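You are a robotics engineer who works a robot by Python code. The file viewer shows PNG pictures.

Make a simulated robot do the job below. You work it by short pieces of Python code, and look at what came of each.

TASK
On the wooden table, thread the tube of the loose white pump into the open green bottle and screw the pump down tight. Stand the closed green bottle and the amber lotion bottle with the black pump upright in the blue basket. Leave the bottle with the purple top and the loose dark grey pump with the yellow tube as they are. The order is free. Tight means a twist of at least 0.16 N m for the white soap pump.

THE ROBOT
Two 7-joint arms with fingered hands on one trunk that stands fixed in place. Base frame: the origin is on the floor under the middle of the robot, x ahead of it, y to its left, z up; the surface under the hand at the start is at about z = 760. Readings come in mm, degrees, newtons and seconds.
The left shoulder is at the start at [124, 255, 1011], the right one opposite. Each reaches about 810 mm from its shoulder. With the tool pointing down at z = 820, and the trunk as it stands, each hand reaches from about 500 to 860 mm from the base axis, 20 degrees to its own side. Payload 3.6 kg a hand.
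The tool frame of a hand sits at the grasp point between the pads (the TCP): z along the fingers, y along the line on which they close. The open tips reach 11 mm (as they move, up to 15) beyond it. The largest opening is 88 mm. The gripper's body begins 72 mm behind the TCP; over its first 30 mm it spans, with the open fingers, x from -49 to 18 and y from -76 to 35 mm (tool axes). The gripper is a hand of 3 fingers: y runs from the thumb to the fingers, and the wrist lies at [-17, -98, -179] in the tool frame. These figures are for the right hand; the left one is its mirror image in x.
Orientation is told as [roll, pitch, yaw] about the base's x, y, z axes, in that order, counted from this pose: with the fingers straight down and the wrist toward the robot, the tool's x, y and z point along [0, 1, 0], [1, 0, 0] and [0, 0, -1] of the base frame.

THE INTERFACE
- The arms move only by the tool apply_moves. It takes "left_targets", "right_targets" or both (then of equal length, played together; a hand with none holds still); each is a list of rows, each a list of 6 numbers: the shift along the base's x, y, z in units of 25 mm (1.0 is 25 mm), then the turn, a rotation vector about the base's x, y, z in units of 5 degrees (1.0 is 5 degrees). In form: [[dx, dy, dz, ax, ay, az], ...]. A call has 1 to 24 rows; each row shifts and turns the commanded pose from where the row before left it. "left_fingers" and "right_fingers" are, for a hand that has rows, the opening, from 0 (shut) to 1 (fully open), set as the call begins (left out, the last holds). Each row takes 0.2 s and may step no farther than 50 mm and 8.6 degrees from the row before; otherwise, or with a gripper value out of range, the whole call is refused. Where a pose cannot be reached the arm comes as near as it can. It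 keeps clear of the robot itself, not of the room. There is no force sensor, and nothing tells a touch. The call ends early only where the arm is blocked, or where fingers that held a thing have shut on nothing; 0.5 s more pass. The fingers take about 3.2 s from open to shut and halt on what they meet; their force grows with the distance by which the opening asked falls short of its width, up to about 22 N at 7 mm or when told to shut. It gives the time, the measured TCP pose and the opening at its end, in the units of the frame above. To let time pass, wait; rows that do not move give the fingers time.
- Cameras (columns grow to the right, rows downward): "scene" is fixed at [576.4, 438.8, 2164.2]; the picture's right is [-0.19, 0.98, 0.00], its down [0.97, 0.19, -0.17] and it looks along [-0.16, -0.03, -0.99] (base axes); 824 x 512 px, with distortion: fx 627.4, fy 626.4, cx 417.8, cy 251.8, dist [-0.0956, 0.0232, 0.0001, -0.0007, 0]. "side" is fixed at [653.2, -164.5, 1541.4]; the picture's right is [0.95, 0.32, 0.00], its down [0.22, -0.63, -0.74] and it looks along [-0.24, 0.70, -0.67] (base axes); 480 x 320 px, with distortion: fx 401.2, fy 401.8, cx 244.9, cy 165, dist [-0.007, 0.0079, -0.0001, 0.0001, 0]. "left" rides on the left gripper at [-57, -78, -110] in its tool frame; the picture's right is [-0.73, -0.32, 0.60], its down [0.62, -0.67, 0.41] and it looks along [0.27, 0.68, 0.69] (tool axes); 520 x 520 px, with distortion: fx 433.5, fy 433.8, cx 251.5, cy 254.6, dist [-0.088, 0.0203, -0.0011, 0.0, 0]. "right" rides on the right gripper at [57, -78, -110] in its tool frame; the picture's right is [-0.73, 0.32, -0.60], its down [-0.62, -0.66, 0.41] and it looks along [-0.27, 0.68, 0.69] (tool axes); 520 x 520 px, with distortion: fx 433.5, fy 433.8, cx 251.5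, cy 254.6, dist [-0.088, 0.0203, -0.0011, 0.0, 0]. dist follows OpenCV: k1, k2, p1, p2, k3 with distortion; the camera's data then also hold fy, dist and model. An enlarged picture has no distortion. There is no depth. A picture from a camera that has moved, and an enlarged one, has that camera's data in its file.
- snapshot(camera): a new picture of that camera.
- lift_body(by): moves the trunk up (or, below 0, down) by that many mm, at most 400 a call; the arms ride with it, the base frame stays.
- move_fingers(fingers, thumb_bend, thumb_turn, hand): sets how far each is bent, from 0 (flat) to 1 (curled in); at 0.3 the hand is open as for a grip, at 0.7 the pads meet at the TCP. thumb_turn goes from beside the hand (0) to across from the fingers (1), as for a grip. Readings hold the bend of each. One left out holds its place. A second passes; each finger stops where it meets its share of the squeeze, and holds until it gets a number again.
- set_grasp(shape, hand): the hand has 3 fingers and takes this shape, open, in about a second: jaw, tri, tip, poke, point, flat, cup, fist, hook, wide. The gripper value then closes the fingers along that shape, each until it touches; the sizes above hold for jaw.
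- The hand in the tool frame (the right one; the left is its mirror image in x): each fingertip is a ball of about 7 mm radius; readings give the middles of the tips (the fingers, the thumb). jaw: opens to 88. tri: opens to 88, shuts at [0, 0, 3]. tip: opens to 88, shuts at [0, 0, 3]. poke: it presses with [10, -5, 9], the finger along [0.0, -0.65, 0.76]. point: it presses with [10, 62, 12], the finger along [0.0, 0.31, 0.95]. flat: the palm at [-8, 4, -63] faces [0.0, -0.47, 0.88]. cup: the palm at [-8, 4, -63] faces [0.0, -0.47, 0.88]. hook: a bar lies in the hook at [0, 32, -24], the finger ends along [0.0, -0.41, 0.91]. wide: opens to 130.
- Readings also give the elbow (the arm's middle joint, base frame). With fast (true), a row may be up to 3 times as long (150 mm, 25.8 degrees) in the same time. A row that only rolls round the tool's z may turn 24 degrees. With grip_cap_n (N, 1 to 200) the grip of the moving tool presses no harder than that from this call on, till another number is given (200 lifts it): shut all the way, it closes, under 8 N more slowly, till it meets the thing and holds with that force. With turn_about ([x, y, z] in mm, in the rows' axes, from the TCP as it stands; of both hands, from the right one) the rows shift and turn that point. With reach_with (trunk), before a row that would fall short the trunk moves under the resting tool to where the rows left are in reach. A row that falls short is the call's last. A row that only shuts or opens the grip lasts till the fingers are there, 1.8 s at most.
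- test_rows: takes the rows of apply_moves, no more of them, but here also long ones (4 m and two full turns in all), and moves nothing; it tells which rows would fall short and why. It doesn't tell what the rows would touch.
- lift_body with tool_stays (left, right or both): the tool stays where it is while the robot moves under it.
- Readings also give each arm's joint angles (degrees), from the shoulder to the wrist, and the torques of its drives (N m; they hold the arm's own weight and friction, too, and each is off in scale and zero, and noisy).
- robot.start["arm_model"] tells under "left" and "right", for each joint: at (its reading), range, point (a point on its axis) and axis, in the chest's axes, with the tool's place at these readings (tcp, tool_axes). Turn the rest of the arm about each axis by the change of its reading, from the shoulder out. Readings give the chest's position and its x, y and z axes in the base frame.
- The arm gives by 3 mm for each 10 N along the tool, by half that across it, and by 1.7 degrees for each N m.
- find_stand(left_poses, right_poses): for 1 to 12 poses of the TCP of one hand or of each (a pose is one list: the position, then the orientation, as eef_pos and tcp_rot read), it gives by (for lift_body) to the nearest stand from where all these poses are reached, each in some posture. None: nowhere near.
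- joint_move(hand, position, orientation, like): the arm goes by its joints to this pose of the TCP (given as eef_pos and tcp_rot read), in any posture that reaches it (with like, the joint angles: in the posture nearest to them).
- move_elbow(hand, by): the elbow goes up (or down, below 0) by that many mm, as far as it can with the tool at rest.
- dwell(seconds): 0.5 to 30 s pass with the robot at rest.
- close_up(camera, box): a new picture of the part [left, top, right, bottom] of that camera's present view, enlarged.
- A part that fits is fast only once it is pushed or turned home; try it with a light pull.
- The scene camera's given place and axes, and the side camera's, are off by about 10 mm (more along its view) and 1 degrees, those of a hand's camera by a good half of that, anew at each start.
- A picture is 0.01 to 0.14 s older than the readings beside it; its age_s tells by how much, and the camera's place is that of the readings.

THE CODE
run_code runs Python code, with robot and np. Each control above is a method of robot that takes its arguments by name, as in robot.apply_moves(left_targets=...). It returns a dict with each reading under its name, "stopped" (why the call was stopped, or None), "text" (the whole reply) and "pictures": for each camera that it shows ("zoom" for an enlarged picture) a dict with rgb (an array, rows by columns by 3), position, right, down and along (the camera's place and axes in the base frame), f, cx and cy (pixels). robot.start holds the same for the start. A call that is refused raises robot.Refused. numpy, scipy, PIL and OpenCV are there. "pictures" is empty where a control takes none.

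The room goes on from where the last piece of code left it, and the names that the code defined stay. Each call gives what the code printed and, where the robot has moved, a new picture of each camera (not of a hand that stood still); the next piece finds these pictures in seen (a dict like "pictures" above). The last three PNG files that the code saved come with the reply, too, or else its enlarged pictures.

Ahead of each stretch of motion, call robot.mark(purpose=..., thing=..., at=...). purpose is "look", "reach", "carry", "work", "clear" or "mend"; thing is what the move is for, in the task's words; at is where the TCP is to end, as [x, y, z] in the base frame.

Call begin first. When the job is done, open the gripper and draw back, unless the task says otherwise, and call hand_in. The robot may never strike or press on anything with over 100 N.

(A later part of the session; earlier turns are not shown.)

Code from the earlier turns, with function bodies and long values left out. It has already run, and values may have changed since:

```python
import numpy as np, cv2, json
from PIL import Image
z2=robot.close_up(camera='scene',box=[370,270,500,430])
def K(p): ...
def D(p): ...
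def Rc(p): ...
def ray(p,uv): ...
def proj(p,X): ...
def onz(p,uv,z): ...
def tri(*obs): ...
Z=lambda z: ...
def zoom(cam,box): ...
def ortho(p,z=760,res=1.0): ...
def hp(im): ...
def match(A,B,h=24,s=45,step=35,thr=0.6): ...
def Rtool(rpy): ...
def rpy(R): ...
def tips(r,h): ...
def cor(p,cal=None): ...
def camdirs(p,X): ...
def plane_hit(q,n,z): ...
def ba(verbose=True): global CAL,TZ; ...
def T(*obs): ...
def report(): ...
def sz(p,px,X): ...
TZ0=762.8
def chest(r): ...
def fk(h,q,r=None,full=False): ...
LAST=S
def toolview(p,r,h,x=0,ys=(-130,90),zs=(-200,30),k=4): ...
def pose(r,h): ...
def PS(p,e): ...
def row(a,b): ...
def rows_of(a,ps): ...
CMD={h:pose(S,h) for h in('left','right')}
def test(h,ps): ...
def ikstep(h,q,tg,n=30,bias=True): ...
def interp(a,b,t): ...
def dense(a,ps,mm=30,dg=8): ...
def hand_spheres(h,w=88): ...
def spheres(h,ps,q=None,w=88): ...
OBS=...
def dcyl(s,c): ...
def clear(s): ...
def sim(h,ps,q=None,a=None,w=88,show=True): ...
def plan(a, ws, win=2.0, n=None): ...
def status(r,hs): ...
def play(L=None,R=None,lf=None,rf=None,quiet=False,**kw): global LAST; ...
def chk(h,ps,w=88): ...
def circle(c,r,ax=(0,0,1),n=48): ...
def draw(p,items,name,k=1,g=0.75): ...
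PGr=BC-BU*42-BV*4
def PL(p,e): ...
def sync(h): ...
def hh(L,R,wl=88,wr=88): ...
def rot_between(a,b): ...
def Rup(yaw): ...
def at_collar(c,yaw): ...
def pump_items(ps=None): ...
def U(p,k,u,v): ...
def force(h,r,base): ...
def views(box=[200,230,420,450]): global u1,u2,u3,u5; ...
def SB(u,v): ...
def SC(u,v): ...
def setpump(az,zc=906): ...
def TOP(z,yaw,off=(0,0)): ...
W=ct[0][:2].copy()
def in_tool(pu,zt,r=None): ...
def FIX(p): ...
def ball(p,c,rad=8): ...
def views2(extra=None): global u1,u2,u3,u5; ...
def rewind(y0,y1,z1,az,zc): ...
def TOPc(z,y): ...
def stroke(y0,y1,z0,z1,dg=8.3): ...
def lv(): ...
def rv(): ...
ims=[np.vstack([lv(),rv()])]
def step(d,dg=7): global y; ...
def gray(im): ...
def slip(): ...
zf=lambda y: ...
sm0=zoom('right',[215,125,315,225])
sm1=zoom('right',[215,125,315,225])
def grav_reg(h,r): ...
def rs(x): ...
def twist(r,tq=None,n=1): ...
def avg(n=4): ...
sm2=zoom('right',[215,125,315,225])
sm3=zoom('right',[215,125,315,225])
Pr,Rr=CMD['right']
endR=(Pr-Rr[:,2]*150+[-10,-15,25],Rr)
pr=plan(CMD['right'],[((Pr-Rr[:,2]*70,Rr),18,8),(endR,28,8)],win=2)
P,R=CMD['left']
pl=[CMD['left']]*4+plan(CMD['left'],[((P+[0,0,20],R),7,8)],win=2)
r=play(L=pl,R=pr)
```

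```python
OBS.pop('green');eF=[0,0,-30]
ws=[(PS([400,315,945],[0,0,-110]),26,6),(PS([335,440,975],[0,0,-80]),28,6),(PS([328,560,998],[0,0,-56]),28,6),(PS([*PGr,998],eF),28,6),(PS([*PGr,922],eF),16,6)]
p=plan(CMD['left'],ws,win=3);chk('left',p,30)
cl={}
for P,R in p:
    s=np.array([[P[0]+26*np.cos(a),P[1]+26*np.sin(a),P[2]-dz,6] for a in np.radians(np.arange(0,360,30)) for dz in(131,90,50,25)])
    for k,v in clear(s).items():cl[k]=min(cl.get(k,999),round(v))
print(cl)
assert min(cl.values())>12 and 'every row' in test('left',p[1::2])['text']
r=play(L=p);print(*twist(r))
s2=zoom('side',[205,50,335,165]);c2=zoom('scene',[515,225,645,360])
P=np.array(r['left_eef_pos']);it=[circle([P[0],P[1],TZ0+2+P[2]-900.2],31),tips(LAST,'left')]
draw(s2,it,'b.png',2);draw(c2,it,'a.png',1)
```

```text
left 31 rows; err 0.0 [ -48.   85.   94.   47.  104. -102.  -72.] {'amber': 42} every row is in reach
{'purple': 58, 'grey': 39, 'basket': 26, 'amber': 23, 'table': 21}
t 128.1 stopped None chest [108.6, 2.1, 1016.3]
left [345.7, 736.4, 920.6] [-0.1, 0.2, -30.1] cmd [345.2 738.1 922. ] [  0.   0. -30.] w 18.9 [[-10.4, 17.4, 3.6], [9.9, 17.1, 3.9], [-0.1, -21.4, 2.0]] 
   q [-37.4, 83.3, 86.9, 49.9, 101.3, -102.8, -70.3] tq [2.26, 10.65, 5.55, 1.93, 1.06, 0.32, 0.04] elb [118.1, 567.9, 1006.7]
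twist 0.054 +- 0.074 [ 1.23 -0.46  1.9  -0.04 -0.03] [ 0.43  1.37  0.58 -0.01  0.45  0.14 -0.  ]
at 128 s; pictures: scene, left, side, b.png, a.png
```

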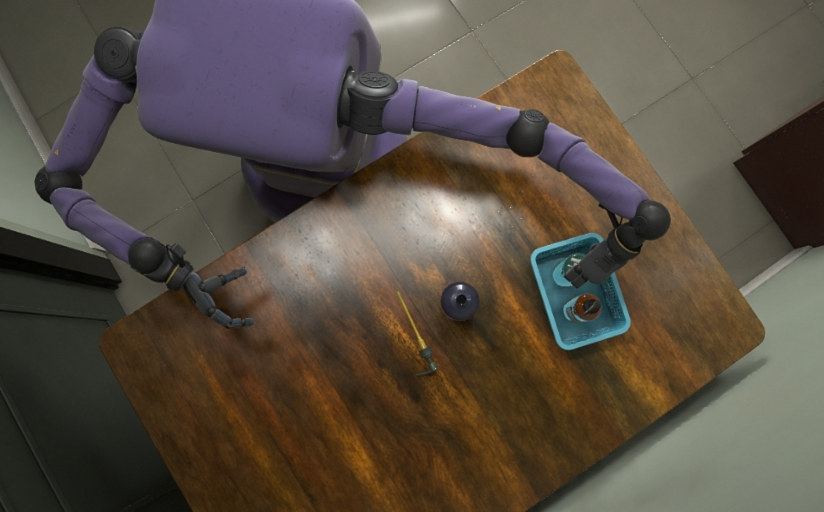

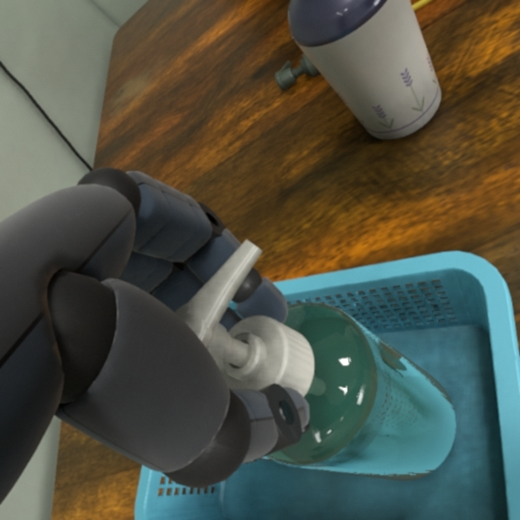

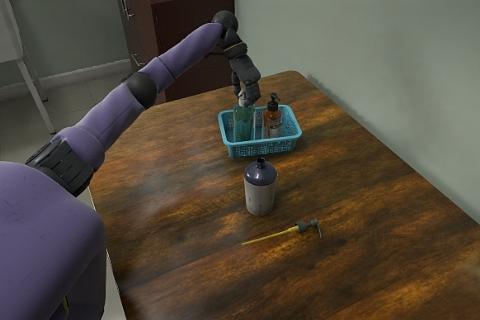

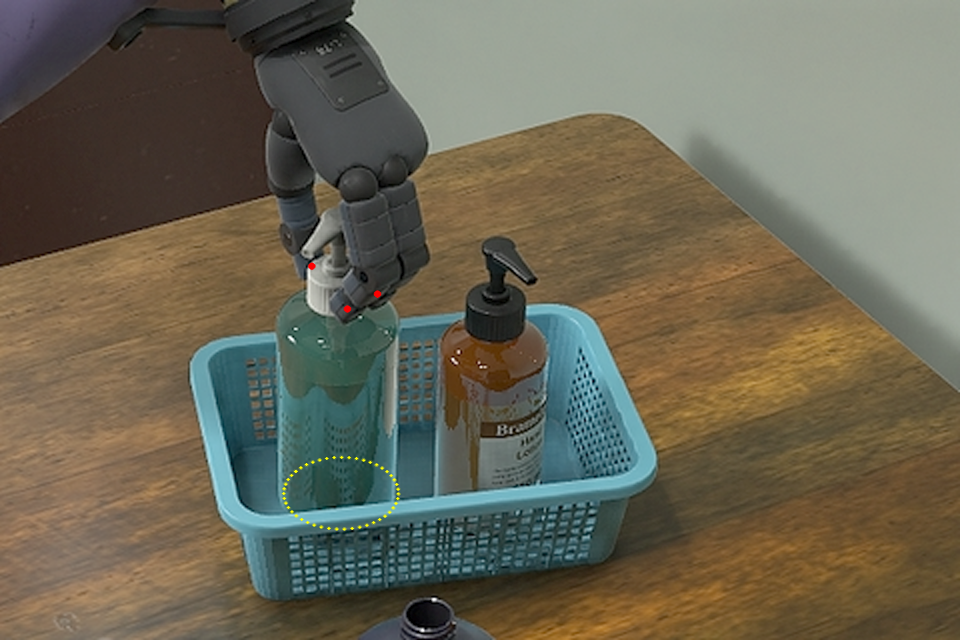

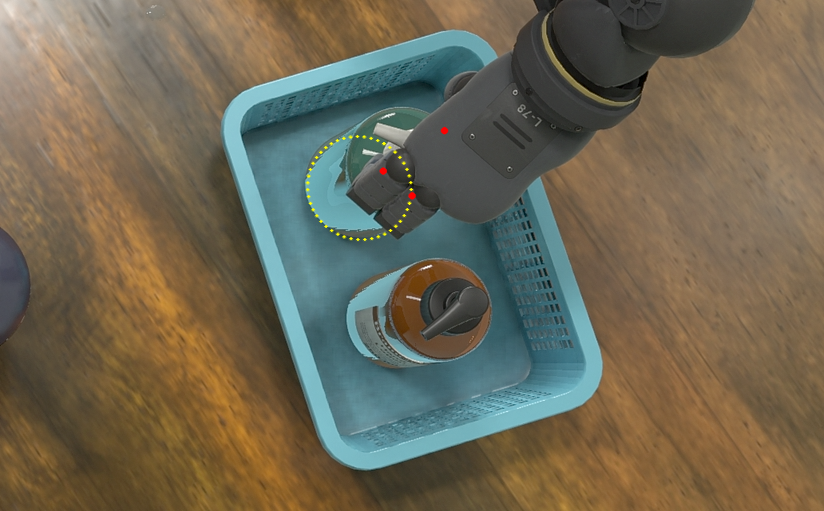

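```python
Bq=LAST
r=play(L=plan(CMD['left'],[(PS([*PGr,908],eF),8,6),(PS([*PGr,901.5],eF),3.5,6)],win=1.5));tw=twist(r);print(*tw)
if tw[2][1]>0.5 and tw[2][4]>0.2:
    r=play(L=[PS([*PGr,899.5],eF)]);tw=twist(r);print(*tw)
assert tw[1][2]<1.0
robot.mark(purpose='clear',thing='green bottle',at=[330,590,1040])
r=play(L=[CMD['left']],lf=0.55)
p=plan(CMD['left'],[(PS([*PGr,985],eF),18,6),(PS([330,590,1040],[0,0,-20]),32,6)],win=2);chk('left',p,70)
r=play(L=p,lf=1.0)
f1=zoom('side',[215,85,310,160]);f2=zoom('scene',[515,225,645,360]);f3=zoom('scene',[370,270,500,430])
draw(f1,[],'b.png',3,.8);draw(f2,[],'a.png',1,1);Image.fromarray(np.vstack([Z(z2)['rgb'],f3['rgb']])).save('c.png')
```

```text
t 129.6 stopped None chest [107.5, 1.3, 1016.8]
left [346.5, 736.1, 902.7] [0.1, 0.1, -30.0] cmd [345.2 738.1 901.5] [  0.   0. -30.] w 19.3 [[-10.0, 16.0, 3.1], [10.3, 16.0, 3.2], [-0.1, -21.4, 2.0]] 
   q [-37.9, 81.8, 83.6, 51.3, 103.6, -99.9, -71.2] tq [1.15, 8.56, 2.89, 1.78, 0.36, 0.01, 0.05] elb [114.5, 569.4, 1001.2]
twist -0.008 +- 0.074 [ 1.79 -2.03 -6.73  0.01  0.06] [-0.79 -0.5  -2.18 -0.03 -0.24 -0.16  0.01]
t 130.9 stopped None chest [108.0, 1.7, 1016.6]
left [345.6, 735.8, 899.4] [-0.1, 0.3, -30.0] cmd [345.2 738.1 901.5] [  0.   0. -30.] w 47.8 [[-9.9, 31.0, 2.8], [9.2, 30.5, 3.2], [0.2, -32.8, 1.9]] 
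   q [-38.0, 81.5, 83.1, 51.4, 103.8, -99.6, -71.3] tq [2.03, 9.71, 5.06, 1.71, 0.6, 0.14, 0.05] elb [112.6, 567.2, 998.8]
left 12 rows; err 0.0 [ -39.   76.  108.   94.  104. -110.  -22.] {'amber': 29} every row is in reach
t 133.7 stopped None chest [108.7, 2.5, 1016.0]
left [331.6, 588.2, 1039.3] [-0.1, 0.1, -20.3] cmd [ 330.  590. 1040.] [  0.   0. -20.] w 82.6 [[-9.1, 51.0, 3.3], [9.7, 50.9, 3.2], [0.2, -52.3, 1.0]] 
   q [-26.4, 76.8, 99.6, 94.2, 101.6, -113.4, -20.9] tq [1.33, 10.91, 4.34, 1.0, 0.35, 0.45, 0.03] elb [92.5, 564.2, 985.8]
at 134 s; pictures: scene, left, side, b.png, a.png, c.png
```

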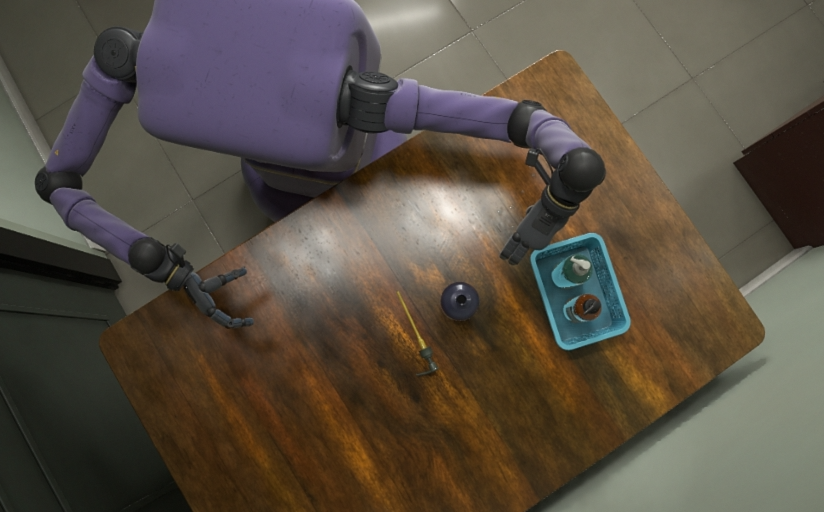

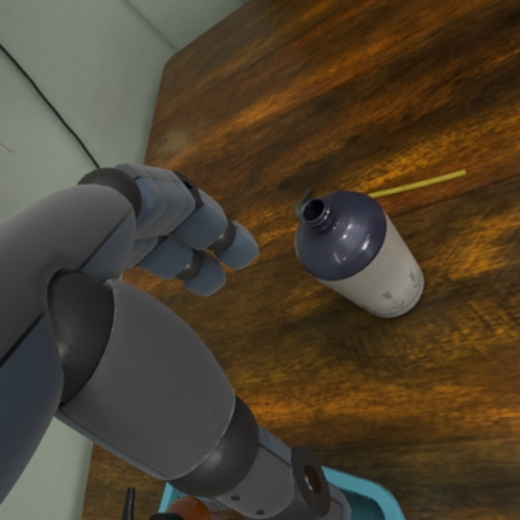

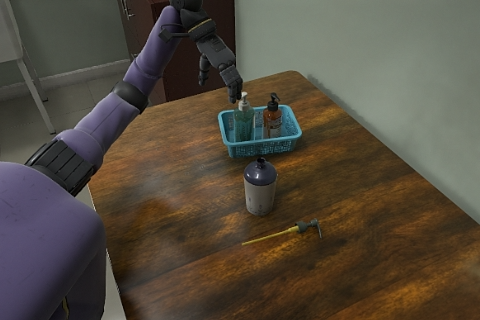

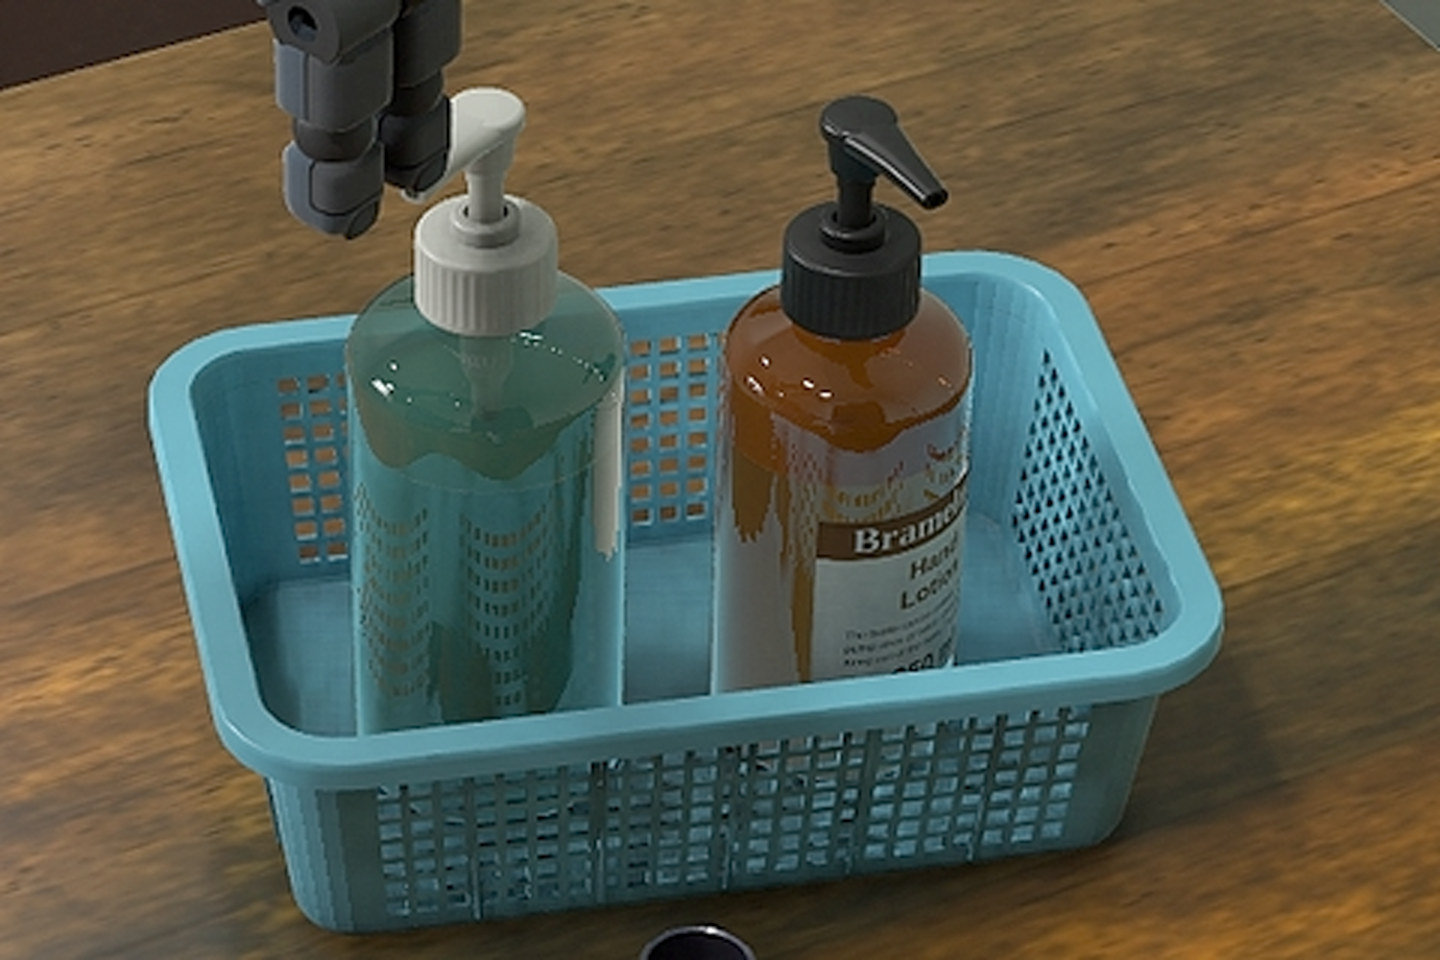

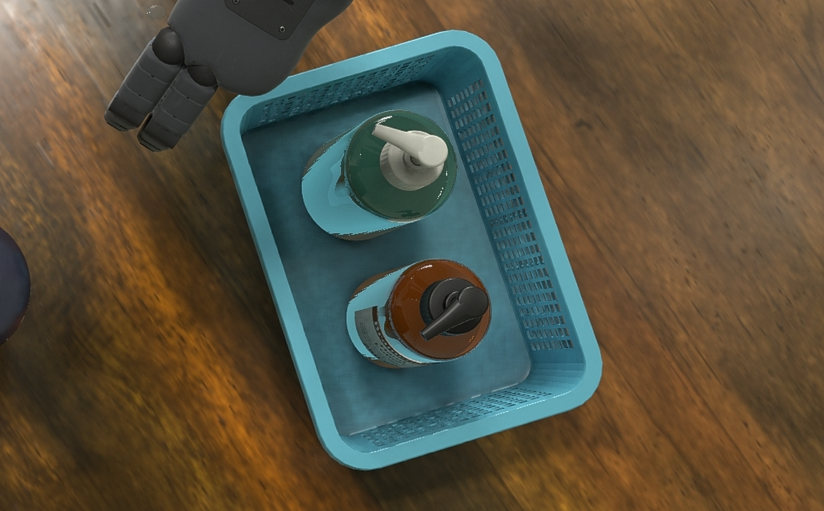

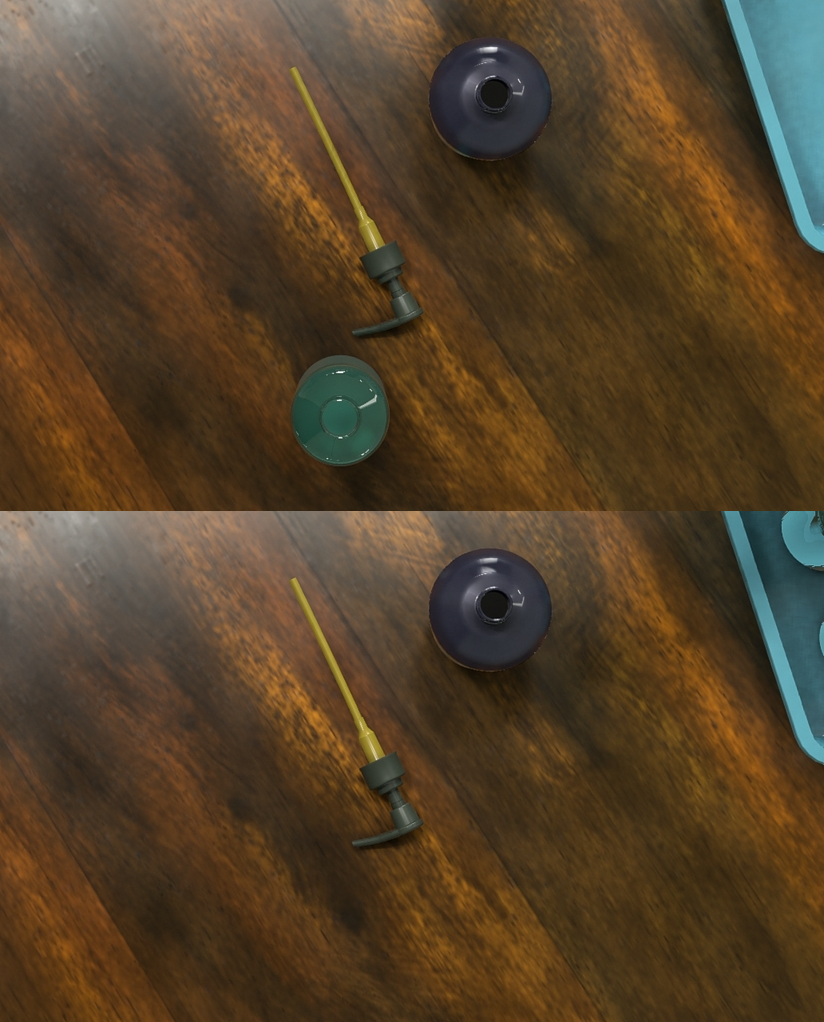

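Request:
hand_in()

```text
Handed in.
```

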